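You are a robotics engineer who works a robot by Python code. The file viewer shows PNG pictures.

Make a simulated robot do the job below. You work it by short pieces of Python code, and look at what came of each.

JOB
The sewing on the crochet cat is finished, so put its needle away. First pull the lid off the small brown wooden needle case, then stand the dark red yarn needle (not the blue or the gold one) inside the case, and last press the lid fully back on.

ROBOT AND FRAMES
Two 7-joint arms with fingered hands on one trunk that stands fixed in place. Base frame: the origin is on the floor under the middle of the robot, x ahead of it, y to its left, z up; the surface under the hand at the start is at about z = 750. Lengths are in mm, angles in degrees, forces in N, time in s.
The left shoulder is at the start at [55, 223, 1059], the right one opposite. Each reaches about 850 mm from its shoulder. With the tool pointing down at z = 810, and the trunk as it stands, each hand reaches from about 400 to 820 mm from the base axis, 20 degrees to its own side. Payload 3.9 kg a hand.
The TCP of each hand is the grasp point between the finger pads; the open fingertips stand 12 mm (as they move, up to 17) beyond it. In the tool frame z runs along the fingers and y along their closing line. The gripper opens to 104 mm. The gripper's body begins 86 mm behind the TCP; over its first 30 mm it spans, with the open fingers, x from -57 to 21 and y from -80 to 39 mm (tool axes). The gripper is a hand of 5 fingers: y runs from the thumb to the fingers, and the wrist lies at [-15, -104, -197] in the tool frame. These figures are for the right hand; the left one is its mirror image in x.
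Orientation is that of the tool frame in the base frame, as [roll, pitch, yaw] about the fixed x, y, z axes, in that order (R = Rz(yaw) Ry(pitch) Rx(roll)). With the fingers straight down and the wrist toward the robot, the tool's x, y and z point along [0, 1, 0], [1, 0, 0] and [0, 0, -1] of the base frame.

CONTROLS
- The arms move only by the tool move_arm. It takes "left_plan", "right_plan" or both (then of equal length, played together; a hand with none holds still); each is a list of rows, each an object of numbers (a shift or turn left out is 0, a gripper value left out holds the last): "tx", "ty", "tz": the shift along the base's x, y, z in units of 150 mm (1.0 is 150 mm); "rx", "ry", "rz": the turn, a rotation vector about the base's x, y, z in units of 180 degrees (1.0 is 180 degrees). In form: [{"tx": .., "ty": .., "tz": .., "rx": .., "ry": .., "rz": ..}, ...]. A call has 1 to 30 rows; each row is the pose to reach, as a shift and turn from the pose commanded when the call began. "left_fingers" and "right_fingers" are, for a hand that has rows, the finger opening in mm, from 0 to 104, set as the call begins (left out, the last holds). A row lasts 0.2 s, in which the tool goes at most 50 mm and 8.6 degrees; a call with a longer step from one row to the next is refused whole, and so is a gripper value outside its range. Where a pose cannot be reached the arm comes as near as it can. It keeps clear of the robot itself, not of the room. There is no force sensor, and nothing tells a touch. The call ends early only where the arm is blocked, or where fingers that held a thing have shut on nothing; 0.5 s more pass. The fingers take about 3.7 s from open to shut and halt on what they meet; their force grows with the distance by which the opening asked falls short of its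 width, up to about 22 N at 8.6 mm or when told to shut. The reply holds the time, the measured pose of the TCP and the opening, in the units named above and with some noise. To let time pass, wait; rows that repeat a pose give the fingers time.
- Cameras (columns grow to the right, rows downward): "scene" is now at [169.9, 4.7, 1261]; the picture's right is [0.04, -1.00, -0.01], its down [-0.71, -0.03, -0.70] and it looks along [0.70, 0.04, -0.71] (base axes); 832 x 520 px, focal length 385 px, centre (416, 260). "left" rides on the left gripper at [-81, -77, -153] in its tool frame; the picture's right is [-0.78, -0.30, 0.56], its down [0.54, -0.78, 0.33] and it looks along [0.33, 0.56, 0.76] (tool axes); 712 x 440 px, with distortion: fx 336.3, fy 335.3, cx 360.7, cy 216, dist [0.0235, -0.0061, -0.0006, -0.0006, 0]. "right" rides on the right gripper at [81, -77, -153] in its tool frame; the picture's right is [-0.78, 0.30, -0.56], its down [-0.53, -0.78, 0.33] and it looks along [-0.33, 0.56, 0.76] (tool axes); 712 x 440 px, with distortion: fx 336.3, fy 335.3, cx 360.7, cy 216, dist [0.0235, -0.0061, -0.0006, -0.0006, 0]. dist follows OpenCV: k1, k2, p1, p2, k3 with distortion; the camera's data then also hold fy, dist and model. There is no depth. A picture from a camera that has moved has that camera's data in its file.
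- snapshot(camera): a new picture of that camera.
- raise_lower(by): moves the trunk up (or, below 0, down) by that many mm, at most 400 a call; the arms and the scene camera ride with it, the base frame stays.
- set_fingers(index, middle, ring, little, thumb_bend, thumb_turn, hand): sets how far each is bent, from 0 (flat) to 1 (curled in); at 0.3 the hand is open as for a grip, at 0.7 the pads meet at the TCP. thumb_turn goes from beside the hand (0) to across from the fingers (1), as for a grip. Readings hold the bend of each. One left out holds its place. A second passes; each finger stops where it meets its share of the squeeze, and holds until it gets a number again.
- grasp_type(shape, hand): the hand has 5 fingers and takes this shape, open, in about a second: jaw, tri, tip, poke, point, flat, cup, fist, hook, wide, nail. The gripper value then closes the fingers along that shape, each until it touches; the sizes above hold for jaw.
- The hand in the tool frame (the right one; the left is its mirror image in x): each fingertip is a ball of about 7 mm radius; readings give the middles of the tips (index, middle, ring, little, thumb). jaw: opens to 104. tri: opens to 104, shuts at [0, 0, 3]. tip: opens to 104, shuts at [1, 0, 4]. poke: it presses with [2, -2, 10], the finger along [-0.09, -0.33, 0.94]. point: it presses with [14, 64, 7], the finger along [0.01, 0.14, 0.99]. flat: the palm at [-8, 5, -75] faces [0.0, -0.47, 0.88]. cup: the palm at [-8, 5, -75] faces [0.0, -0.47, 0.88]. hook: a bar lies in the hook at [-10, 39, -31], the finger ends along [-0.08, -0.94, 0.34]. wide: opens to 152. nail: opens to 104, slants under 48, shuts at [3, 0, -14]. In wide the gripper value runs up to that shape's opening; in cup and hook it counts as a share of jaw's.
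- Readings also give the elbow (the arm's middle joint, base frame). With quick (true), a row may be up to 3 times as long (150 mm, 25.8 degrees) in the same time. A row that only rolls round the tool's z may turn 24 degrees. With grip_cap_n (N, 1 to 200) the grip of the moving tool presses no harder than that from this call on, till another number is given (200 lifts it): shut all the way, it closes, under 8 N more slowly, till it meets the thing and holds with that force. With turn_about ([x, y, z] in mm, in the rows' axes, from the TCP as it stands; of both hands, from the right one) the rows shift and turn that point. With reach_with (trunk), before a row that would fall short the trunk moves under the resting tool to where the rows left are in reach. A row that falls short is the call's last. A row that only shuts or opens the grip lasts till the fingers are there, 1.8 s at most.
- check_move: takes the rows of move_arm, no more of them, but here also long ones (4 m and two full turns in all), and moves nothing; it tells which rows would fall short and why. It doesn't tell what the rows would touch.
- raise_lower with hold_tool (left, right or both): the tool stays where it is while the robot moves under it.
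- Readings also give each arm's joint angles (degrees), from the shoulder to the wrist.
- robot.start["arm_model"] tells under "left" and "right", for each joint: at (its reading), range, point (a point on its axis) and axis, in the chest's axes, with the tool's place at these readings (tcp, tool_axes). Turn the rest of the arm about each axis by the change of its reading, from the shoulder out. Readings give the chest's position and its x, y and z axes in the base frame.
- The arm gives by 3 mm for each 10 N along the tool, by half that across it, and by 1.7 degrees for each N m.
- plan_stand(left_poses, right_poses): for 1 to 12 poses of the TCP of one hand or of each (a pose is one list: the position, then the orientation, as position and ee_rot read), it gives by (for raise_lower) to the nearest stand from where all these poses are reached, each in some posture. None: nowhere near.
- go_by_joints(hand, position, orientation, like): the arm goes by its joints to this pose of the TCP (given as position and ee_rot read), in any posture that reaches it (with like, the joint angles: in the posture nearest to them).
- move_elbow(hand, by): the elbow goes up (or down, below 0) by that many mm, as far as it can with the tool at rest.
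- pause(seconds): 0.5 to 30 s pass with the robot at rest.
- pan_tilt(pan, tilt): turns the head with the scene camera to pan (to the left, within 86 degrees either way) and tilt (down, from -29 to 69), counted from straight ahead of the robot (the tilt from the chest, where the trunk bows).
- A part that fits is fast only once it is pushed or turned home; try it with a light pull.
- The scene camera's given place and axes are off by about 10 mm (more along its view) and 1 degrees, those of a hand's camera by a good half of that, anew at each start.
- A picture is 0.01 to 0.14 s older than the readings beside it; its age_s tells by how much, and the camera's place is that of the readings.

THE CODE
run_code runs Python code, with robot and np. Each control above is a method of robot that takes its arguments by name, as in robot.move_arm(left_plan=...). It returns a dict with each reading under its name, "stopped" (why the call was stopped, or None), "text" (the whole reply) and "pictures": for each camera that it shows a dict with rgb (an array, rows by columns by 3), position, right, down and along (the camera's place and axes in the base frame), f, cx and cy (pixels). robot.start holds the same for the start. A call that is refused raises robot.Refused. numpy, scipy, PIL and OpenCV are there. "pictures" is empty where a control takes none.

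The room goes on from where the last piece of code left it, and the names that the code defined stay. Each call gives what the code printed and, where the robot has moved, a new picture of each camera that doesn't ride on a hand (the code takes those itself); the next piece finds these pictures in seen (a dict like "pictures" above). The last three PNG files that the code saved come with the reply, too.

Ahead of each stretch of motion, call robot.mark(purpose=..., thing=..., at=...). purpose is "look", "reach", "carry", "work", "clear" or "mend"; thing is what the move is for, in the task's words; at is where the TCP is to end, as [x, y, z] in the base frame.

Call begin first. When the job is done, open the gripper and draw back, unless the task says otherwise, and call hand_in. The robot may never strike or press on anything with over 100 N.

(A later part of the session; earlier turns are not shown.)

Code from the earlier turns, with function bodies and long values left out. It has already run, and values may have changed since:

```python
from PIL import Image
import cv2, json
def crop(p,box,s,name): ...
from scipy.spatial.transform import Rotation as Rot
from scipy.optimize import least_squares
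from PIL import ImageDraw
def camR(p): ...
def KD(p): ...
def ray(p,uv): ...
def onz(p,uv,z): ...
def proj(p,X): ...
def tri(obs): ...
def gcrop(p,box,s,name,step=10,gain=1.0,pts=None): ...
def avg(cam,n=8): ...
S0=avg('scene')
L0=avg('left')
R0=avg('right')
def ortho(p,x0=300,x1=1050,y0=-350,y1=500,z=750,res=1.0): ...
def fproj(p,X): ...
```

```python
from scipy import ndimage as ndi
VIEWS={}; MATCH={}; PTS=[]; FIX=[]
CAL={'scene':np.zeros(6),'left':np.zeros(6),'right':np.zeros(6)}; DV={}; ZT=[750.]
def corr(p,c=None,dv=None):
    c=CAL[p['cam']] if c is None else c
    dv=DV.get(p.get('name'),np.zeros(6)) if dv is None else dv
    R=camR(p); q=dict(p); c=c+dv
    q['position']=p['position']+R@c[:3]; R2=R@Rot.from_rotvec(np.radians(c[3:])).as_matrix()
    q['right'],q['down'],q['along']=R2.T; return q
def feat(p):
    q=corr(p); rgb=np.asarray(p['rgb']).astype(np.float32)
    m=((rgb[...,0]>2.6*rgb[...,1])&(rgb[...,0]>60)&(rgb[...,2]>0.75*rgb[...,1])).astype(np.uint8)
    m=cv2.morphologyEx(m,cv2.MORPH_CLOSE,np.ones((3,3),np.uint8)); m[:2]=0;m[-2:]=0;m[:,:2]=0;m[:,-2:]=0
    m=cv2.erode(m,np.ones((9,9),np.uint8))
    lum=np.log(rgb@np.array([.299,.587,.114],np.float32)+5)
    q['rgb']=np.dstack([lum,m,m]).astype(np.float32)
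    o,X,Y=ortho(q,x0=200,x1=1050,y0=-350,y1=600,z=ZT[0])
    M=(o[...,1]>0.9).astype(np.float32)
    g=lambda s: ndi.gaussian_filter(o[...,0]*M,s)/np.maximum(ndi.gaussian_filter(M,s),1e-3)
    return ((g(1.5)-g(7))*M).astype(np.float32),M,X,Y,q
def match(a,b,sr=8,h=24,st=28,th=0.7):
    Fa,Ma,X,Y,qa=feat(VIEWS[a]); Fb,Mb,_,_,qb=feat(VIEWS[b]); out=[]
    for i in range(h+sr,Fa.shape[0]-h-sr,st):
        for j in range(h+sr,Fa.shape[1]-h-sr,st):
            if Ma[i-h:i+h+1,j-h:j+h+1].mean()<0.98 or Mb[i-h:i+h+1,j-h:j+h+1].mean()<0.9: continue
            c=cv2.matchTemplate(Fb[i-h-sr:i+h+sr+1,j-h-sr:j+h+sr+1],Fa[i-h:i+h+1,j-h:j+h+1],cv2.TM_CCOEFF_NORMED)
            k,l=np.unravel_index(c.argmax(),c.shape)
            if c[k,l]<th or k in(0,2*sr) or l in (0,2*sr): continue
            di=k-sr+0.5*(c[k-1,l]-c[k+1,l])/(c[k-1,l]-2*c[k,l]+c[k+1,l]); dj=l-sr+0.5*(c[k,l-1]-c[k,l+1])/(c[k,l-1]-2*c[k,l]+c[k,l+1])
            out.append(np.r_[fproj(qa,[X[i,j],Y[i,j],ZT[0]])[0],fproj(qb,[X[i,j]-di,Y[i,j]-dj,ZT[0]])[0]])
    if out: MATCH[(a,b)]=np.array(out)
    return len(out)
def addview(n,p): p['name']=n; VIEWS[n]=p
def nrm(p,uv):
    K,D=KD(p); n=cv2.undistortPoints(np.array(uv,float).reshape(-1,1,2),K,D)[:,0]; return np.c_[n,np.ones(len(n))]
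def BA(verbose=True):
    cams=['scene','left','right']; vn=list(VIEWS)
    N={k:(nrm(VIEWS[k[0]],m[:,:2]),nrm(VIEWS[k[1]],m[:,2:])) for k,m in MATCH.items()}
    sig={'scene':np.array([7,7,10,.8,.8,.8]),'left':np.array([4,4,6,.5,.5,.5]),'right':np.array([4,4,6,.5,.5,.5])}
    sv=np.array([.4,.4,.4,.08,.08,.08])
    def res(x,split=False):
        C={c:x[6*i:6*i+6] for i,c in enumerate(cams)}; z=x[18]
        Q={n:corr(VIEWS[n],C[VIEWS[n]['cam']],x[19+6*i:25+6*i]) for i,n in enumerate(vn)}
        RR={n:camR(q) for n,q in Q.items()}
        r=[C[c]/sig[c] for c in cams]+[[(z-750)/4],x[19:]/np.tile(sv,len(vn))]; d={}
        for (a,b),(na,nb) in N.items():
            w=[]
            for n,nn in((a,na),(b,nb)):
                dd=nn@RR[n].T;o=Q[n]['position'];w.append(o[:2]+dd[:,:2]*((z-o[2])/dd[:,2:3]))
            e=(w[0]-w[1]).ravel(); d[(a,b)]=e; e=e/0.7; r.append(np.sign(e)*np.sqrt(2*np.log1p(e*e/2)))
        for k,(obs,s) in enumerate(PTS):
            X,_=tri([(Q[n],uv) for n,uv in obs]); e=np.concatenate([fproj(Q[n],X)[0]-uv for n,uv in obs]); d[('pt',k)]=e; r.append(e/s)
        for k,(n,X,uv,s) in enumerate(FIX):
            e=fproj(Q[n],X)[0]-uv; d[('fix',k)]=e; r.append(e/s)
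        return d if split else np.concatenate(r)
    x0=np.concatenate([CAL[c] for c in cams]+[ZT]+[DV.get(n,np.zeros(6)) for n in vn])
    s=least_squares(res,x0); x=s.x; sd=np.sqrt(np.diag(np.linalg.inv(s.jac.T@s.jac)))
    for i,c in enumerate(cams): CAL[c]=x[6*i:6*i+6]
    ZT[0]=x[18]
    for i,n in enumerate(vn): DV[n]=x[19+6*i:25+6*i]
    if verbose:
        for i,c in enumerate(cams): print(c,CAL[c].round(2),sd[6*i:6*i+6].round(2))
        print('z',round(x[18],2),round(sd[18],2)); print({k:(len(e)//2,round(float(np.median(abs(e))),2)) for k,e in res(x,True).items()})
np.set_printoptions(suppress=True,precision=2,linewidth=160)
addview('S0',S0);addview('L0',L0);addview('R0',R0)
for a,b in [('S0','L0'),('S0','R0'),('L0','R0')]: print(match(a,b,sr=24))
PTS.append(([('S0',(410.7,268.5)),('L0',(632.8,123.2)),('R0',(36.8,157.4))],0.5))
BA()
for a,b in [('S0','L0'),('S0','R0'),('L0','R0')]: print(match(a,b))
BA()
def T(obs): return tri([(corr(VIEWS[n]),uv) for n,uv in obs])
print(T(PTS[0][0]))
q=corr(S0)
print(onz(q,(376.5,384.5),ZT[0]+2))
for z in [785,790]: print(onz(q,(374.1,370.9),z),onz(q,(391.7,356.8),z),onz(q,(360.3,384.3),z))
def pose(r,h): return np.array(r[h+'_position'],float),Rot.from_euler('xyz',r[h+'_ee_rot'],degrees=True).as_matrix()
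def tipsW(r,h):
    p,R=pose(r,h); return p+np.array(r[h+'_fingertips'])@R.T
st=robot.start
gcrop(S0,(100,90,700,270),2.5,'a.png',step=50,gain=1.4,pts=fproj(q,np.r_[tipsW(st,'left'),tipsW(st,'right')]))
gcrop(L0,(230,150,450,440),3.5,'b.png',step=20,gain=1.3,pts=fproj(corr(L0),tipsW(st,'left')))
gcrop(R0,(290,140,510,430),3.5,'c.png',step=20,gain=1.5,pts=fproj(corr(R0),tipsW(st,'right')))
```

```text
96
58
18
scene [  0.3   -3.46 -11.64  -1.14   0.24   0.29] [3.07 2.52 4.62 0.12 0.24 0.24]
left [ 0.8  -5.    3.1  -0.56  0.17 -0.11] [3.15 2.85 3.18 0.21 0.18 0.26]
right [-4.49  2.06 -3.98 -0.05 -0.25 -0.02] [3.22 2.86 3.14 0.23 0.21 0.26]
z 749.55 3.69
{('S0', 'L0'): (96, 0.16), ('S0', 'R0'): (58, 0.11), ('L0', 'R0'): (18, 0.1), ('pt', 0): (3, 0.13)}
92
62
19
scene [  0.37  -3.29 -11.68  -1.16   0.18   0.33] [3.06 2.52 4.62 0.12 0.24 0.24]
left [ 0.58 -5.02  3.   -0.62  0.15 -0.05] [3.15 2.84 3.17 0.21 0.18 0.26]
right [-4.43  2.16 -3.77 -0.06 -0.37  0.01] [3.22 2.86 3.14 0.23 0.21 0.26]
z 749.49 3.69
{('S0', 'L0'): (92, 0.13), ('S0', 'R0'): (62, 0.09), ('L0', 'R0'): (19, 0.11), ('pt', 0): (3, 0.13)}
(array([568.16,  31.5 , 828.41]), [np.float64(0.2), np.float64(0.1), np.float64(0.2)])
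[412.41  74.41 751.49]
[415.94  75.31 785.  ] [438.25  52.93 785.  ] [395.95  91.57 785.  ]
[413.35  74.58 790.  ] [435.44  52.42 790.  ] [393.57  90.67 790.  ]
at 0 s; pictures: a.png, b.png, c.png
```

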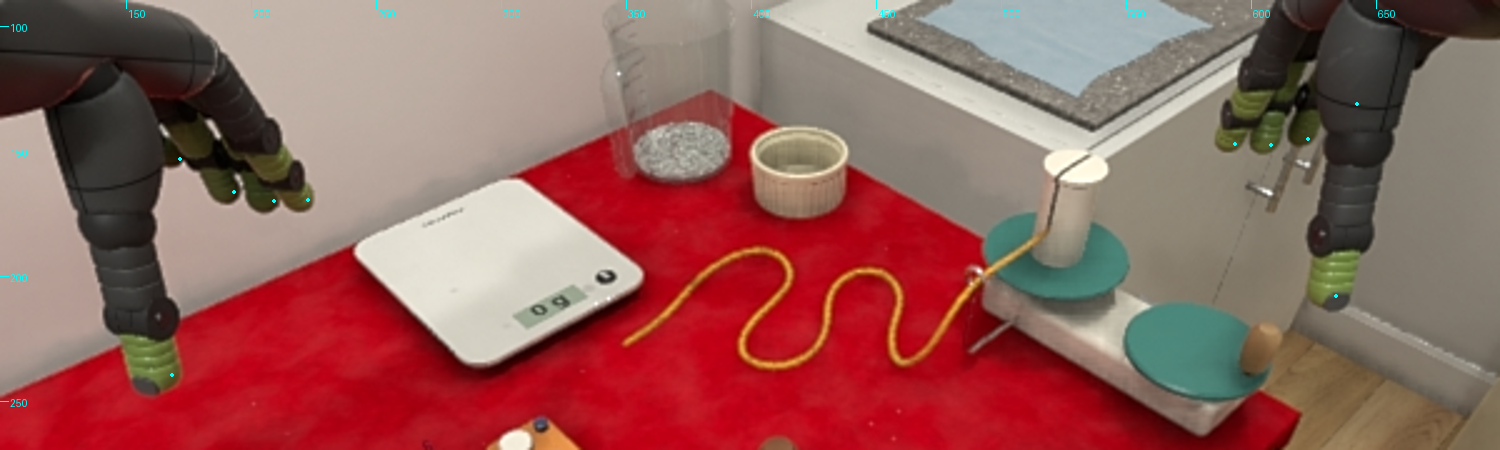

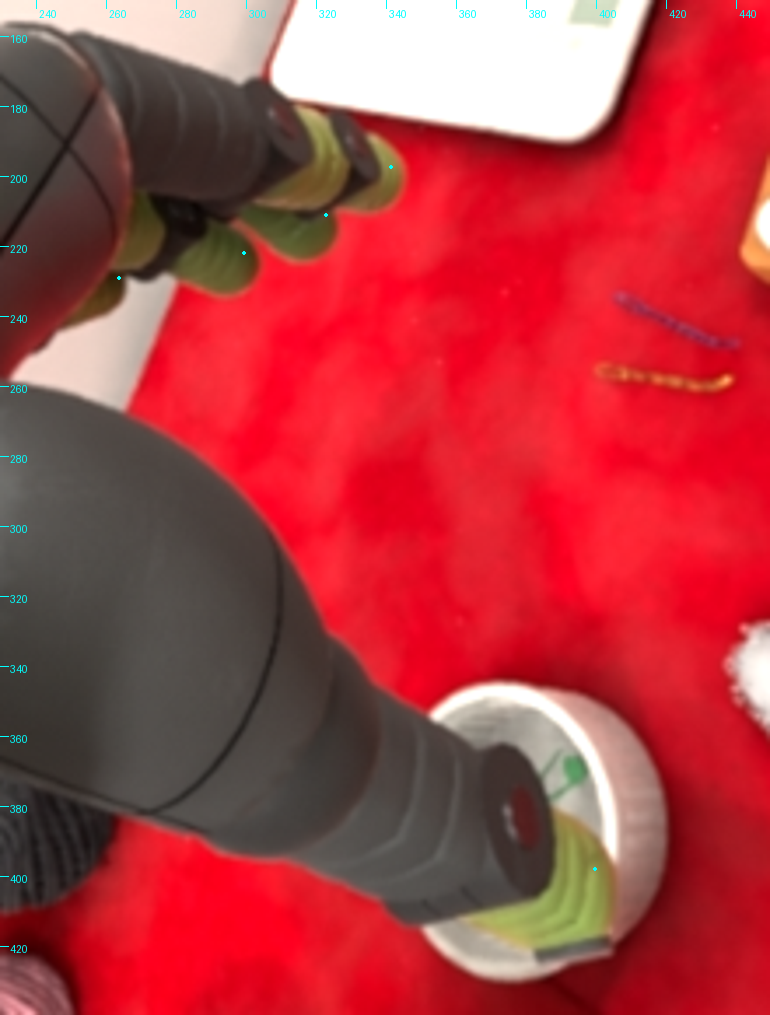

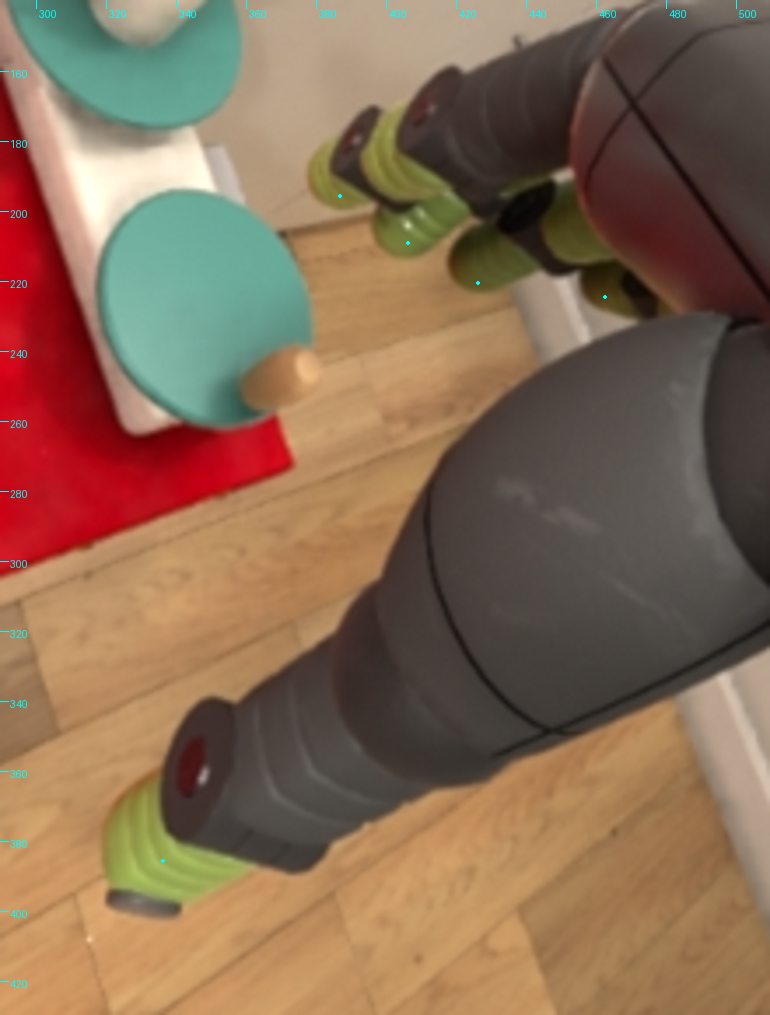

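```python
AM=robot.start['arm_model']
def RT(psi,th,ph=0):
    ps,t=np.radians([psi,th]); y=np.array([np.cos(ps),np.sin(ps),0]);h=np.array([-np.sin(ps),np.cos(ps),0]);up=np.array([0,0,1.])
    z=np.sin(t)*h-np.cos(t)*up; R=np.array([np.cross(y,z),y,z]).T
    return Rot.from_rotvec(-np.radians(ph)*h).as_matrix()@R
def FK(h,q,r=None):
    r=r or LAST; m=AM[h]; R=np.eye(3);t=np.zeros(3);pts=[]
    for i in range(7):
        p=np.array(m['point'][i]);a=np.array(m['axis'][i]); pts.append(R@p+t)
        Ri=Rot.from_rotvec(a/np.linalg.norm(a)*np.radians(q[i]-m['at'][i])).as_matrix()
        t=t+R@(p-Ri@p);R=R@Ri
    C=np.array(r['chest axes']).T;c=np.array(r['chest position'])
    return c+C@(R@np.array(m['tcp'])+t),C@R@np.array(m['tool_axes']).T,np.array([c+C@p for p in pts])
LAST=robot.start
def IK(h,p,R,q0,w=0.02):
    lo,hi=np.array(AM[h]['range']).T; q0=np.clip(q0,lo+.5,hi-.5)
    def f(q):
        pp,RR,_=FK(h,q); return np.r_[pp-p,3*np.degrees(Rot.from_matrix(RR@R.T).as_rotvec()),w*(q-q0)]
    s=least_squares(f,q0,bounds=(lo,hi),max_nfev=40); return s.x,np.linalg.norm(s.fun[:6])
def sim(h,q,targets,n=6):
    for p1,R1 in targets:
        p0,R0_,_=FK(h,q); rv=Rot.from_matrix(R1@R0_.T).as_rotvec(); em=0
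        for s in np.linspace(0,1,n+1)[1:]:
            q,e=IK(h,p0+(np.array(p1)-p0)*s,Rot.from_rotvec(rv*s).as_matrix()@R0_,q); em=max(em,e)
        pts=FK(h,q)[2]; print(h,q.round(0),'err',round(e,1),round(em,1),'elbow',pts[3].round(0),'wrist',pts[5].round(0))
    return q
qL=np.array(st['left_joint angles']);qR=np.array(st['right_joint angles'])
print(FK('left',qL)[:2])
print('R1'); sim('right',qR,[([568,31,778],RT(30,35)),([430,56,791],RT(48,35)),([568,31,830],RT(90,-55))])
sim('left',qL,[([568,31,815],RT(-45,0))])
print('L1'); sim('left',qL,[([568,31,778],RT(-20,-35)),([430,56,791],RT(48,20)),([568,31,830],RT(0,-70))])
sim('right',qR,[([568,31,815],RT(45,0))])
```

```text
(array([ 471.97,  248.32, 1028.65]), array([[-0.,  1., -0.],
       [ 1.,  0., -0.],
       [-0., -0., -1.]]))
R1
right [  65.   22.  -59.   79. -103.   54. -158.] err 0.0 0.0 elbow [ 317. -332.  895.] wrist [ 540. -130.  931.]
right [  61.   27.  -61.  101. -101.   59. -158.] err 0.0 0.0 elbow [ 297. -358.  883.] wrist [ 453. -106.  944.]
right [  93.   28. -102.  108. -161.   39. -172.] err 0.0 0.0 elbow [ 350. -362. 1023.] wrist [415. -73. 955.]
left [ 67.  23. -52.  92.  54. -76.   8.] err 0.0 0.0 elbow [323. 334. 907.] wrist [ 505.  115. 1012.]
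L1
left [ 51.  24. -38.  89.  61. -63.  27.] err 0.0 0.0 elbow [270. 344. 844.] wrist [513. 185. 931.]
left [ 100.    6. -105.   96.   77. -115.  130.] err 0.0 0.0 elbow [ 382.  236. 1058.] wrist [400. -57. 982.]
left [ 75.  46. -89.  98.  31.  -3. 118.] err 0.0 0.0 elbow [274. 445. 960.] wrist [464. 222. 883.]
right [  80.   19.  -71.   87. -121.   66. -160.] err 0.0 0.0 elbow [ 355. -312.  962.] wrist [ 505.  -53. 1012.]
at 0 s; pictures: none, as the robot has not moved
```

```python
def margin(h,p,R,q0):
    lo,hi=np.array(AM[h]['range']).T
    def f(q):
        pp,RR,_=FK(h,q); return np.r_[pp-p,3*np.degrees(Rot.from_matrix(RR@R.T).as_rotvec()),0.005*(q-q0),0.05*np.maximum(0,25-(q-lo)),0.05*np.maximum(0,25-(hi-q))]
    s=least_squares(f,np.clip(q0,lo+1,hi-1),bounds=(lo,hi),max_nfev=60); pts=FK(h,s.x)[2]
    return s.x.round(0),round(float(np.linalg.norm(s.fun[:6])),1),pts[3].round(0),pts[5].round(0)
qa=np.array([61,27,-61,101,-101,59,-158.]); qb=np.array([61,27,-61,101,79,-59,22.])
for q0 in (qa,qb):
    print('case',margin('right',[568,31,778],RT(30,35),q0))
    print('pick',margin('right',[430,56,791],RT(48,45),q0))
    for ps in [45,70,90,110,130,150]:
        print(ps,margin('right',[568,31,830],RT(ps,-45),q0))
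for th in [0,10,20]: print('Lpick',th,margin('left',[430,56,791],RT(48,th),qL))
```

```text
case (array([  75.,   26.,  -75.,   79.,  -93.,   43., -156.]), 0.0, array([ 333., -351.,  941.]), array([ 540., -130.,  931.]))
pick (array([  58.,   27.,  -58.,   96.,  -90.,   58., -164.]), 0.0, array([ 287., -357.,  869.]), array([ 472., -122.,  920.]))
45 (array([ 108.,    4., -114.,   97., -142.,   75., -130.]), 0.0, array([ 379., -228., 1102.]), array([403.,  48., 980.]))
70 (array([ 106.,   17., -112.,  105., -151.,   53., -147.]), 0.0, array([ 371., -304., 1087.]), array([411., -23., 980.]))
90 (array([ 112.,   22., -121.,  104., -151.,   26., -155.]), 0.0, array([ 358., -330., 1120.]), array([439., -73., 980.]))
110 (array([ 118.,   21., -132.,   96., -153.,   -3., -161.]), 0.0, array([ 352., -327., 1148.]), array([ 483., -111.,  980.]))
130 (array([ 119.,   17., -138.,   83., -159.,  -31., -164.]), 0.0, array([ 357., -307., 1151.]), array([ 536., -132.,  980.]))
150 (array([ 114.,   11., -140.,   65., -164.,  -59., -169.]), 0.0, array([ 370., -272., 1130.]), array([ 594., -133.,  980.]))
case (array([ 65.,  22., -58.,  79.,  76., -54.,  22.]), 0.0, array([ 317., -332.,  895.]), array([ 540., -130.,  931.]))
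pick (array([ 57.,  27., -57.,  96.,  89., -59.,  16.]), 0.0, array([ 285., -355.,  866.]), array([ 472., -122.,  920.]))
45 (array([ 83.,   9., -86.,  97.,  19., -88.,  26.]), 0.0, array([ 368., -253.,  968.]), array([403.,  48., 980.]))
70 (array([ 76.,  20., -77., 105.,  23., -67.,   1.]), 0.0, array([ 345., -316.,  938.]), array([411., -23., 980.]))
90 (array([ 77.,  27., -77., 104.,  42., -48., -23.]), 0.0, array([ 334., -356.,  949.]), array([439., -73., 980.]))
110 (array([ 73.,  29., -68.,  96.,  74., -45., -67.]), 0.0, array([ 323., -365.,  934.]), array([ 483., -111.,  980.]))
130 (array([  67.,   23.,  -54.,   83.,   94.,  -63., -103.]), 0.0, array([ 323., -334.,  906.]), array([ 536., -132.,  980.]))
150 (array([  72.,   16.,  -53.,   65.,  105.,  -82., -127.]), 0.0, array([ 345., -296.,  925.]), array([ 594., -133.,  980.]))
Lpick 0 (array([ 114.,    8., -118.,  113.,   76.,  -93.,  152.]), 0.0, array([ 371.,  253., 1135.]), array([349., -12., 988.]))
Lpick 10 (array([ 117.,    3., -122.,  105.,   87.,  -92.,  142.]), 0.0, array([ 368.,  221., 1151.]), array([375., -35., 988.]))
Lpick 20 (array([ 117.,   -2., -123.,   96.,   94.,  -95.,  132.]), 0.0, array([ 368.,  195., 1147.]), array([400., -57., 982.]))
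at 0 s; pictures: none, as the robot has not moved
```

```python
robot.mark(purpose='reach',thing='needle case and its lid',at=[568,31,780])
r=robot.grasp_type(shape='tri',hand='left'); r=robot.grasp_type(shape='tri',hand='right'); print(r['text']); LAST=r
for a,b in [((165,216),(379,383)),((208,143),(310,184)),((217,159),(331,191))]:
    X,e=T([('S0',a),('L0',b)]); p,R=pose(st,'left'); print((X-p)@R,e)
```

```text
t: 1.8
left_position: [476.6, 247.8, 1028.6]
left_ee_rot: [-180.0, -0.1, 90.0]
left_width: 102.3
left_shape: tri
left_bend: [0.31, 0.3, 0.95, 0.96, 0.3, 0.97]
left_fingertips: [[-7.8, 57.9, 3.0], [8.8, 60.0, 4.0], [25.1, -6.4, -54.7], [35.9, -7.8, -62.2], [0.1, -60.4, 1.8]]
left_joint angles: [82.4, 47.0, -32.1, 118.2, 64.2, -115.3, 47.3]
left_elbow: [280.5, 457.0, 1007.4]
right_position: [533.2, -198.5, 1030.4]
right_ee_rot: [-180.0, 0.0, 90.0]
right_width: 102.4
right_shape: tri
right_bend: [0.31, 0.3, 0.92, 0.92, 0.3, 0.97]
right_fingertips: [[7.7, 57.8, 2.5], [-8.6, 59.2, 4.1], [-24.6, -6.6, -50.6], [-35.7, -9.6, -55.0], [-0.7, -58.9, 2.3]]
right_joint angles: [99.2, 44.0, -57.6, 106.4, -113.5, 101.4, -127.5]
right_elbow: [303.0, -438.1, 1073.1]
trunk travel left (down, up): [-182.0, 209.0]
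chest position: [16.2, -0.4, 1063.5]
chest axes: [[0.9875, 0.0, -0.1579], [0.0, 1.0, -0.0002], [0.1579, 0.0002, 0.9875]]
head pan, tilt: [2.6, 36.1]
[ -5.94 -53.41 -21.27] [np.float64(0.1), np.float64(0.1)]
[-13.21  41.14 -40.13] [np.float64(0.3), np.float64(0.3)]
[-10.02  50.64 -15.69] [np.float64(0.3), np.float64(0.3)]
at 2 s; pictures: scene
```

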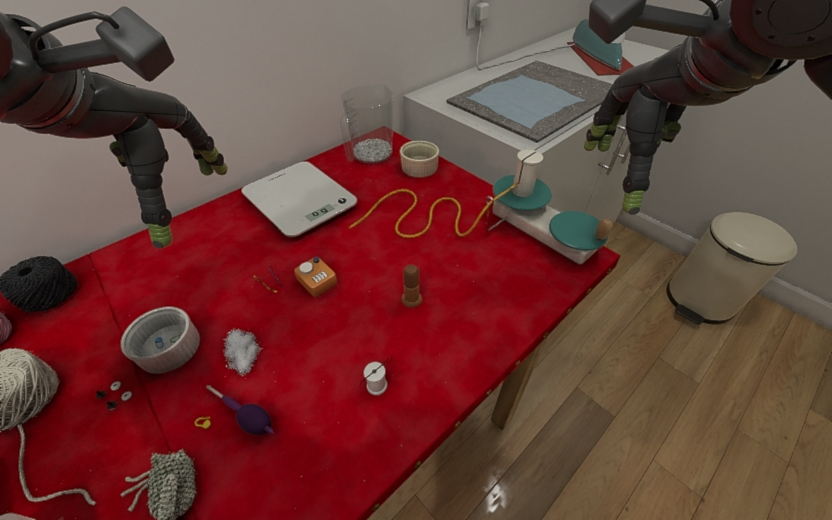

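```python
def handpts(h,w=24):
    a=w/2+7; k=(a-7)/52
    ch=[([[7.7,a,3],[8,22+k*30,-14],[9,31+k*12,-37],[12,28,-75]],8.5),([[-8.7,a,4],[-9,25+k*30,-11],[-9,37+k*12,-33],[-8,31,-73]],8.5),
        ([[0,-a,2.5],[1,-20-k*33,-19]],9),([[1,-20-k*33,-19],[3,-28-k*16,-50]],11),([[3,-28-k*16,-50],[4,-33,-95]],17),
        ([[-27,28,-76],[-27,12,-34],[-25,-8,-36],[-25,-7,-51]],9),([[-46,24,-80],[-42,10,-44],[-36,-9,-55]],9),
        ([[8,20,-85],[0,-45,-125],[-15,-70,-155]],17),([[-42,20,-85],[-35,-45,-125]],17),([[-15,-70,-155],[-15,-104,-197]],42),
        ([[86,-85,-164],[86,-86,-165]],32),([[86,-85,-164],[0,-75,-160]],12)]
    P_=[];r_=[]
    for c,rad in ch:
        c=np.array(c,float)
        for i in range(len(c)-1):
            for s in np.linspace(0,1,8): P_.append(c[i]+(c[i+1]-c[i])*s); r_.append(rad)
    P_=np.array(P_)
    if h=='left': P_[:,0]*=-1
    return P_,np.array(r_)
def clear(pl,Rl,pr,Rr,wl=24,wr=24):
    A,ra=handpts('left',wl);B,rb=handpts('right',wr);Aw=pl+A@Rl.T;Bw=pr+B@Rr.T
    D=np.linalg.norm(Aw[:,None]-Bw[None],axis=2)-ra[:,None]-rb[None];i,j=np.unravel_index(D.argmin(),D.shape)
    return round(D.min(),1),A[i].round(0),B[j].round(0),'cam',round(D[-24:,-24:].min()),'zmin',round((Bw[:,2]-rb).min())
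for pl_,tl in [(-15,0),(-25,-10),(-10,-10),(-10,-15),(-15,-25)]:
    for pr_,tr in [(15,50),(15,55),(30,55),(5,55)]:
        print(pl_,tl,pr_,tr,clear(np.array([568,31,817.]),RT(pl_,tl),np.array([568,31,777.]),RT(pr_,tr),45,24))
CMD={'left':(np.array([476.55,247.85,1028.7]),RT(0,0)),'right':(np.array([533.2,-198.5,1030.45]),RT(0,0))}
def path(h,wps,step=35,ang=7.5,n=None):
    ps=[CMD[h][0]]+[np.array(w[0],float) for w in wps]; Rs=[CMD[h][1]]+[w[1] for w in wps]
    rv=[Rot.from_matrix(Rs[i+1]@Rs[i].T).as_rotvec() for i in range(len(wps))]
    c=np.r_[0,np.cumsum([max(np.linalg.norm(ps[i+1]-ps[i])/step,np.degrees(np.linalg.norm(rv[i]))/ang,1e-6) for i in range(len(wps))])]
    if n is None: n=int(np.ceil(c[-1]-1e-6))+(1 if c[-1]>2 else 0); n=max(n,1)
    w=np.ones(n)
    if n>3: w[0]=w[-1]=0.5
    out=[]
    for s in np.cumsum(w)/w.sum()*c[-1]:
        i=min(np.searchsorted(c,s-1e-9)-1,len(wps)-1); i=max(i,0); f=(s-c[i])/(c[i+1]-c[i])
        out.append((ps[i]+(ps[i+1]-ps[i])*f,Rot.from_rotvec(rv[i]*f).as_matrix()@Rs[i]))
    return out
def rows(h,poses):
    p0,R0_=CMD[h]; out=[]
    for p,R in poses:
        t=(np.array(p)-p0)/150; v=Rot.from_matrix(R@R0_.T).as_rotvec()/np.pi
        out.append(dict(zip(['tx','ty','tz','rx','ry','rz'],[float(a) for a in np.r_[t,v]])))
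    return out
def show(r):
    print('t',r['t'],'stopped',r['stopped'],'chest',r['chest position'])
    for h in ['left','right']:
        p,R=pose(r,h); print(h,p,'dp',p-CMD[h][0],'dR',np.degrees(Rot.from_matrix(R@CMD[h][1].T).as_rotvec()),'w',r[h+'_width'],'q',r[h+'_joint angles'])
    ex=[l for l in r['text'].split('\n') if not l.startswith(('t:','left_','right_','trunk travel','chest','head'))]
    if ex: print(ex)
def go(left=None,right=None,lf=None,rf=None,step=35,ang=7.5,n=None,**kw):
    global LAST
    W={h:w for h,w in (('left',left),('right',right)) if w is not None}
    n=n or max(len(path(h,w,step,ang)) for h,w in W.items())
    PP={h:path(h,w,step,ang,n) for h,w in W.items()}
    a={h+'_plan':rows(h,PP[h]) for h in W}
    if lf is not None:a['left_fingers']=lf
    if rf is not None:a['right_fingers']=rf
    r=robot.move_arm(**a,**kw); LAST=r
    for h in W: CMD[h]=PP[h][-1]
    show(r); return r
print(robot.check_move(right_plan=rows('right',[([585,-35,835],RT(15,52)),([568,31,778],RT(15,52)),([585,-35,835],RT(15,52)),([445,40,830],RT(45,45)),([430,56,791],RT(45,45)),([430,56,850],RT(45,45)),([568,31,870],RT(80,-45)),([568,31,825],RT(80,-45))]))['text'])
```

```text
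-15 0 15 50 (np.float64(-4.9), array([ -86.,  -85., -164.]), array([  86.,  -86., -165.]), 'cam', -5, 'zmin', 759)
-15 0 15 55 (np.float64(-2.4), array([-8., 30.,  3.]), array([  9.,  33., -42.]), 'cam', 9, 'zmin', 759)
-15 0 30 55 (np.float64(-3.4), array([ 9., 30.,  4.]), array([  9.,  32., -30.]), 'cam', 36, 'zmin', 759)
-15 0 5 55 (np.float64(-7.3), array([ -86.,  -85., -164.]), array([  86.,  -86., -165.]), 'cam', -7, 'zmin', 759)
-25 -10 15 50 (np.float64(-6.3), array([ 9., 30.,  4.]), array([  9.,  32., -30.]), 'cam', 31, 'zmin', 759)
-25 -10 15 55 (np.float64(-3.9), array([ 9., 30.,  4.]), array([  9.,  32., -30.]), 'cam', 47, 'zmin', 759)
-25 -10 30 55 (np.float64(-4.1), array([ 9., 30.,  4.]), array([  9.,  33., -34.]), 'cam', 69, 'zmin', 759)
-25 -10 5 55 (np.float64(-1.9), array([-8., 30.,  3.]), array([  9.,  33., -42.]), 'cam', 32, 'zmin', 759)
-10 -10 15 50 (np.float64(-4.7), array([-8., 30.,  3.]), array([  9.,  33., -42.]), 'cam', 9, 'zmin', 759)
-10 -10 15 55 (np.float64(-2.0), array([-8., 30.,  3.]), array([  9.,  33., -42.]), 'cam', 25, 'zmin', 759)
-10 -10 30 55 (np.float64(-3.9), array([ 9., 30.,  4.]), array([  9.,  32., -30.]), 'cam', 47, 'zmin', 759)
-10 -10 5 55 (np.float64(-1.7), array([-8., 30.,  3.]), array([  9.,  33., -34.]), 'cam', 11, 'zmin', 759)
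-10 -15 15 50 (np.float64(-4.4), array([-8., 30.,  3.]), array([  9.,  33., -42.]), 'cam', 22, 'zmin', 759)
-10 -15 15 55 (np.float64(-1.8), array([-8., 30.,  3.]), array([  9.,  33., -42.]), 'cam', 38, 'zmin', 759)
-10 -15 30 55 (np.float64(-4.5), array([ 9., 30.,  4.]), array([  9.,  32., -30.]), 'cam', 58, 'zmin', 759)
-10 -15 5 55 (np.float64(-1.2), array([-8., 30.,  3.]), array([  9.,  33., -34.]), 'cam', 24, 'zmin', 759)
-15 -25 15 50 (np.float64(-6.1), array([ 9., 30.,  4.]), array([  9.,  32., -27.]), 'cam', 54, 'zmin', 759)
-15 -25 15 55 (np.float64(-3.8), array([ 9., 30.,  4.]), array([  9.,  32., -27.]), 'cam', 71, 'zmin', 759)
-15 -25 30 55 (np.float64(-5.7), array([ 9., 30.,  4.]), array([  9.,  32., -30.]), 'cam', 89, 'zmin', 759)
-15 -25 5 55 (np.float64(-1.0), array([ 9., 30.,  4.]), array([  8.,  31., -24.]), 'cam', 58, 'zmin', 759)
every row is in reach
right fingertips at the last pose, as now bent (base frame): [[574.0, 89.0, 819.0], [586.0, 88.0, 830.0], [548.0, 27.0, 880.0], [552.0, 25.0, 892.0], [558.0, -27.0, 825.0]]
at 2 s; pictures: scene
```

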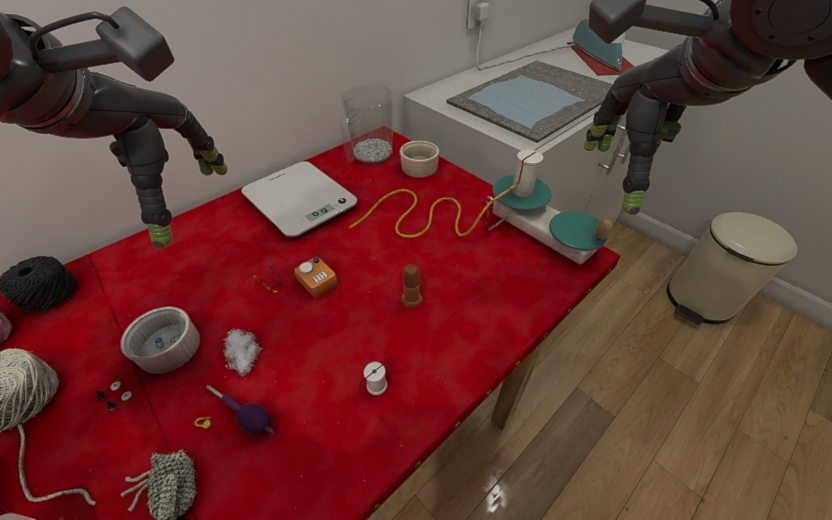

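```python
for pl_,tl in [(0,-10),(0,-15),(0,-20),(0,-30),(10,-20)]:
    for pr_,tr in [(0,55),(0,62),(0,67),(10,62)]:
        print(pl_,tl,pr_,tr,clear(np.array([568,31,817.]),RT(pl_,tl),np.array([568,31,777.]),RT(pr_,tr),42,24))
print(margin('right',[568,31,777],RT(0,62),qa),margin('left',[568,31,817],RT(0,-15),qL))
print(robot.check_move(right_plan=rows('right',[([568,-40,825],RT(0,62)),([568,31,778],RT(0,62))]),left_plan=rows('left',[([568,55,900],RT(0,-15)),([568,31,817],RT(0,-15))]))['text'])
```

```text
0 -10 0 55 (np.float64(-4.7), array([ -86.,  -85., -164.]), array([  86.,  -86., -165.]), 'cam', -5, 'zmin', 759)
0 -10 0 62 (np.float64(4.9), array([-8., 28.,  3.]), array([  8.,  31., -24.]), 'cam', 16, 'zmin', 752)
0 -10 0 67 (np.float64(7.0), array([-8., 28.,  3.]), array([  8.,  31., -24.]), 'cam', 31, 'zmin', 747)
0 -10 10 62 (np.float64(3.2), array([-8., 28.,  3.]), array([  9.,  32., -30.]), 'cam', 26, 'zmin', 752)
0 -15 0 55 (np.float64(2.2), array([-8., 28.,  3.]), array([  9.,  32., -30.]), 'cam', 8, 'zmin', 759)
0 -15 0 62 (np.float64(5.5), array([-8., 28.,  3.]), array([  9.,  32., -27.]), 'cam', 29, 'zmin', 752)
0 -15 0 67 (np.float64(7.6), array([-8., 28.,  3.]), array([  8.,  31., -24.]), 'cam', 45, 'zmin', 747)
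0 -15 10 62 (np.float64(3.7), array([-8., 28.,  3.]), array([  9.,  32., -30.]), 'cam', 40, 'zmin', 752)
0 -20 0 55 (np.float64(2.7), array([-8., 28.,  3.]), array([  9.,  32., -30.]), 'cam', 20, 'zmin', 759)
0 -20 0 62 (np.float64(6.0), array([-8., 28.,  3.]), array([  9.,  32., -27.]), 'cam', 42, 'zmin', 752)
0 -20 0 67 (np.float64(8.2), array([-8., 28.,  3.]), array([  8.,  31., -24.]), 'cam', 59, 'zmin', 747)
0 -20 10 62 (np.float64(4.3), array([-8., 28.,  3.]), array([  9.,  32., -30.]), 'cam', 54, 'zmin', 752)
0 -30 0 55 (np.float64(3.9), array([-8., 28.,  3.]), array([  9.,  32., -30.]), 'cam', 47, 'zmin', 759)
0 -30 0 62 (np.float64(6.1), array([ 9., 28.,  4.]), array([  8.,  28., -12.]), 'cam', 69, 'zmin', 752)
0 -30 0 67 (np.float64(7.0), array([ 9., 28.,  4.]), array([ 8., 26., -9.]), 'cam', 85, 'zmin', 747)
0 -30 10 62 (np.float64(3.7), array([ 9., 28.,  4.]), array([  8.,  29., -14.]), 'cam', 82, 'zmin', 752)
10 -20 0 55 (np.float64(5.4), array([-8., 28.,  3.]), array([  9.,  32., -27.]), 'cam', 11, 'zmin', 759)
10 -20 0 62 (np.float64(8.4), array([-8., 28.,  3.]), array([  8.,  31., -24.]), 'cam', 32, 'zmin', 752)
10 -20 0 67 (np.float64(10.2), array([-8., 28.,  3.]), array([  8.,  30., -21.]), 'cam', 48, 'zmin', 747)
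10 -20 10 62 (np.float64(6.0), array([-8., 28.,  3.]), array([  9.,  32., -27.]), 'cam', 42, 'zmin', 752)
(array([  42.,   23.,  -43.,   93., -129.,   35., -122.]), 0.0, array([ 231., -338.,  807.]), array([ 464., -150.,  856.])) (array([ 66.,  24., -56., 101.,  35., -82.,  64.]), 0.0, array([316., 339., 898.]), array([ 464.,   97., 1004.]))
every row is in reach
left fingertips at the last pose, as now bent (base frame): [[624.0, 24.0, 817.0], [625.0, 40.0, 812.0], [559.0, 70.0, 864.0], [558.0, 83.0, 868.0], [506.0, 31.0, 816.0]]
right fingertips at the last pose, as now bent (base frame): [[625.0, 38.0, 785.0], [626.0, 31.0, 770.0], [559.0, -25.0, 781.0], [558.0, -35.0, 774.0], [508.0, 33.0, 779.0]]
at 2 s; pictures: scene
```

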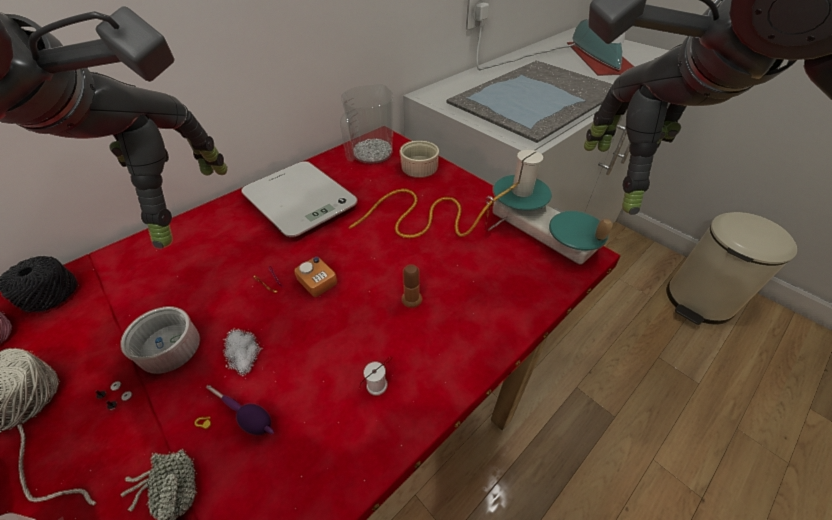

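```python
RR_=RT(0,60); RL_=RT(3,-20)
robot.mark(purpose='reach',thing='needle case (right hand) and its lid (left hand)',at=[568,-40,820])
r=go(left=[([568,58,895],RL_)],right=[([568,-40,820],RR_)],lf=44,rf=48)
def snap3(k,cams=('scene','left','right'),n=6):
    out=[]
    for c in cams:
        p=avg(c,n); p['r']=LAST; addview(c[0].upper()+str(k),p); out.append(p)
    return out
S1,L1,R1=snap3(1)
crop(L1,(0,0,712,440),2,'b.png');crop(R1,(0,0,712,440),2,'c.png')
print(r['left_fingertips'],r['right_fingertips'],r['right_elbow'])
```

```text
t 4.8 stopped None chest [16.6, -0.9, 1063.0]
left [565.6  59.9 896.3] dp [-2.4  1.9  1.3] dR [-0.1   0.09 -0.23] w 45.1 q [72.8, 29.9, -51.9, 106.6, 46.0, -85.9, 68.3]
right [567.1 -42.7 820.6] dp [-0.9 -2.7  0.6] dR [-0.2  0.  -0. ] w 47.3 q [51.4, 40.3, -51.4, 100.7, -117.7, 32.5, -115.5]
["left joints allow a turn about the tool's z of: [200.0, -130.0]", "right joints allow a turn about the tool's z of: [180.0, -10.0]"]
[[-8.9, 28.8, 4.2], [7.1, 28.7, 2.7], [25.1, -6.4, -54.7], [36.1, -7.8, -60.6], [0.2, -30.4, 2.6]] [[8.7, 30.8, 3.8], [-8.5, 31.1, 4.2], [-25.0, -6.5, -55.3], [-36.1, -8.2, -62.2], [-0.2, -31.4, 2.5]] [239.6, -424.1, 874.6]
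at 5 s; pictures: scene, b.png, c.png
```

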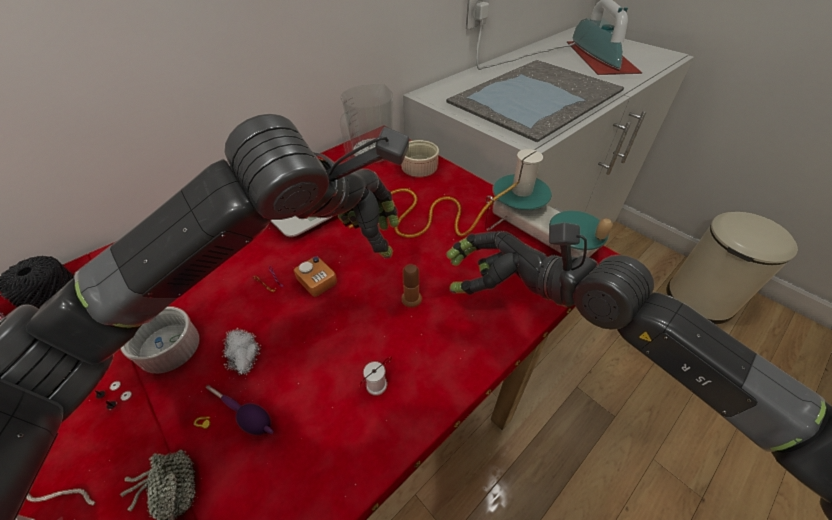

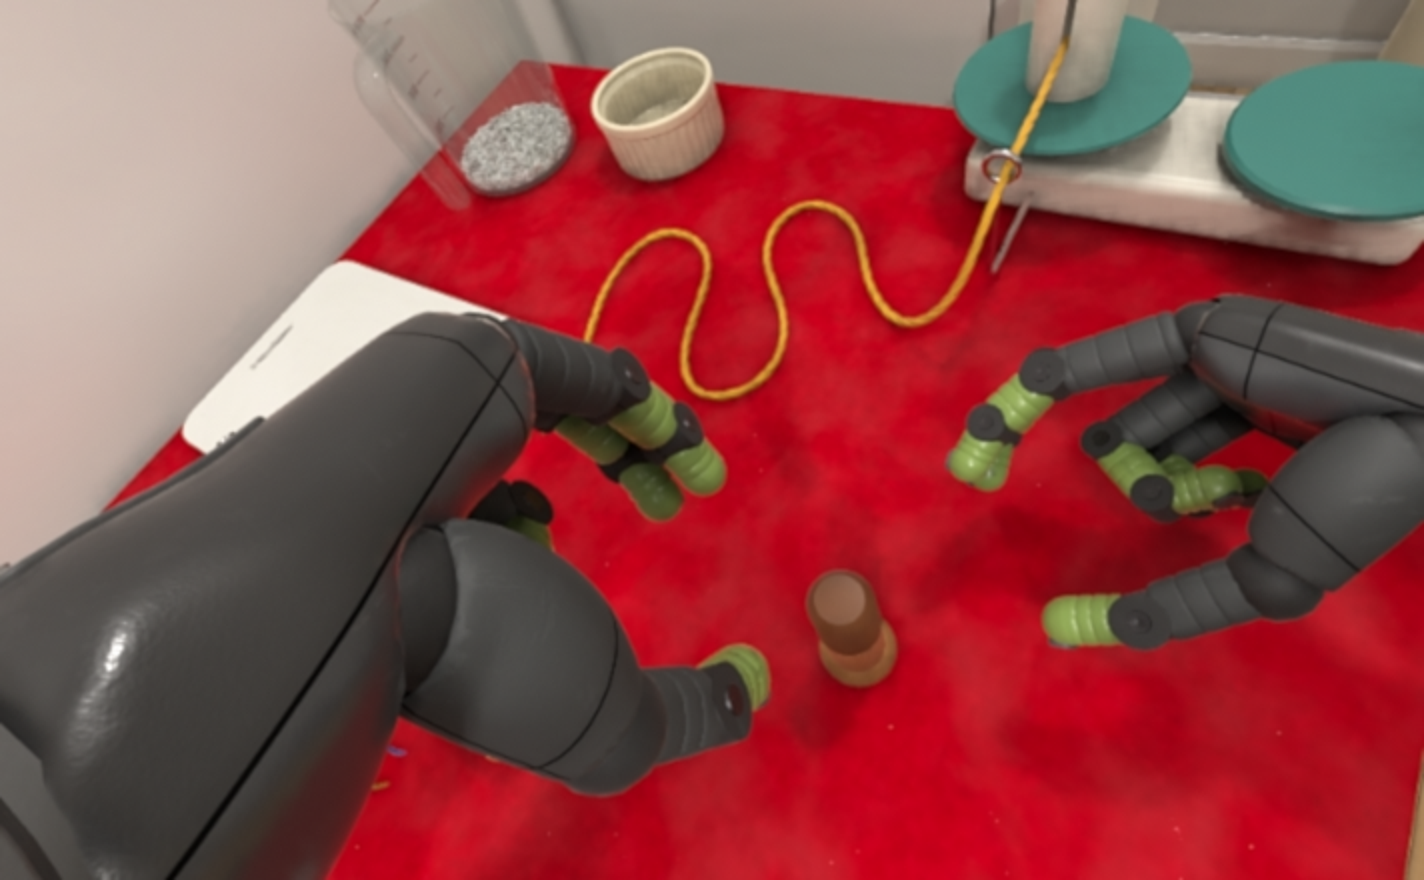

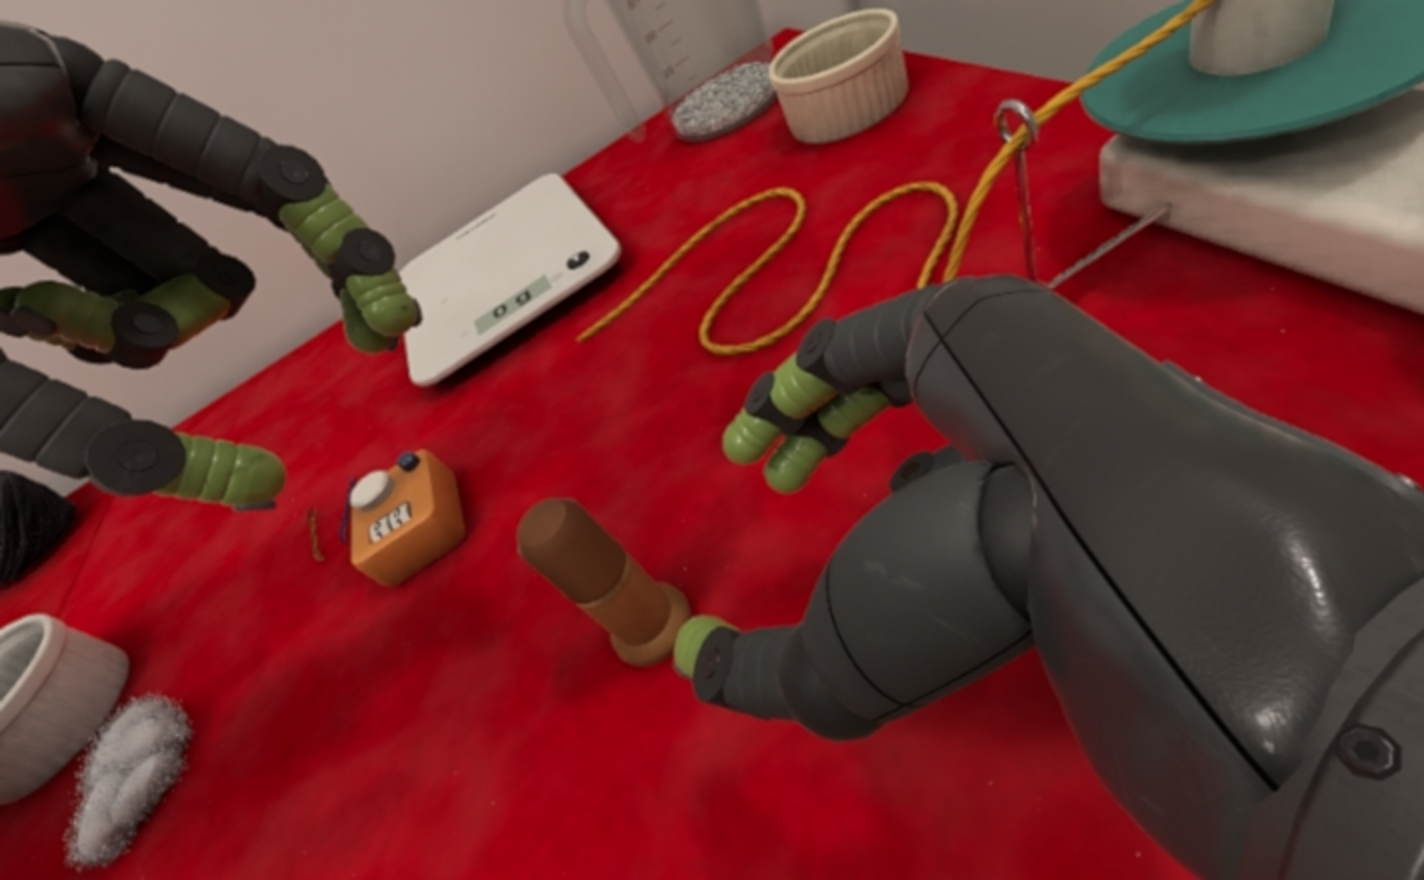

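```python
print(L1['position'],L1['sd'],R1['position'],R1['sd'])
S1,L1,R1=snap3(1)
print(L1['position'],L1['sd'],R1['position'],R1['sd'])
MOUNT={}
for h,p in (('left',L0),('right',R0)):
    t,R=pose(st,h); MOUNT[h]=((p['position']-t)@R,R.T@camR(p)); print(MOUNT[h][0])
def toolfrom(p):
    m,Rm=MOUNT[p['cam']]; R=camR(p)@Rm.T; return p['position']-R@m,R
print(toolfrom(L1)[0],toolfrom(R1)[0])
prs=[('S0','S1'),('S0','L1'),('S0','R1'),('L0','L1'),('R0','R1'),('L1','R1'),('L0','R1'),('R0','L1'),('S1','L1'),('S1','R1')]
print([match(a,b,sr=14) for a,b in prs]); BA(False)
print([match(a,b,sr=5) for a,b in prs]); BA()
X,e=T(PTS[0][0]); print(X,e)
def circ(c,rad,n=24): a=np.linspace(0,2*np.pi,n,endpoint=False); return np.array(c)+rad*np.c_[np.cos(a),np.sin(a),0*a]
tp=np.r_[tipsW(LAST,'left'),tipsW(LAST,'right'),circ(X,9)]
gcrop(L1,(290,170,590,360),5,'a.png',step=20,gain=1.2,pts=fproj(corr(L1),tp))
gcrop(R1,(90,120,430,360),4.5,'b.png',step=20,gain=1.6,pts=fproj(corr(R1),tp))
gcrop(S1,(350,195,500,315),8,'c.png',step=20,gain=1.6,pts=fproj(corr(S1),tp))
```

```text
[ 489.6   33.3 1068. ] [0. 0. 0.] [ 491.4 -133.4  969.3] [0. 0. 0.]
[ 489.6   33.3 1068. ] [0. 0. 0.] [ 491.4 -133.4  969.3] [0. 0. 0.]
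[ -79.5   -78.24 -152.44]
[  83.13  -75.96 -154.4 ]
[566.3   59.87 897.44] [567.52 -41.45 820.07]
[100, 18, 57, 16, 8, 12, 56, 22, 10, 30]
[97, 21, 58, 19, 10, 11, 57, 23, 11, 28]
scene [  3.63  -2.83 -10.07  -1.21   0.16   0.31] [1.11 2.13 2.51 0.07 0.1  0.09]
left [ 3.86 -6.69  2.48 -0.65  0.21 -0.05] [1.1  2.31 1.81 0.09 0.09 0.1 ]
right [-3.58  3.54 -2.3  -0.13 -0.29 -0.04] [1.21 2.3  1.85 0.07 0.09 0.1 ]
z 749.82 1.35
{('S0', 'L0'): (92, 0.13), ('S0', 'R0'): (62, 0.08), ('L0', 'R0'): (19, 0.09), ('S0', 'S1'): (97, 0.14), ('S0', 'L1'): (21, 0.16), ('S0', 'R1'): (58, 0.15), ('L0', 'L1'): (19, 0.07), ('R0', 'R1'): (10, 0.09), ('L1', 'R1'): (11, 0.13), ('L0', 'R1'): (57, 0.17), ('R0', 'L1'): (23, 0.12), ('S1', 'L1'): (11, 0.2), ('S1', 'R1'): (28, 0.16), ('pt', 0): (3, 0.15)}
[567.07  28.38 828.56] [np.float64(0.3), np.float64(0.2), np.float64(0.2)]
at 5 s; pictures: a.png, b.png, c.png
```

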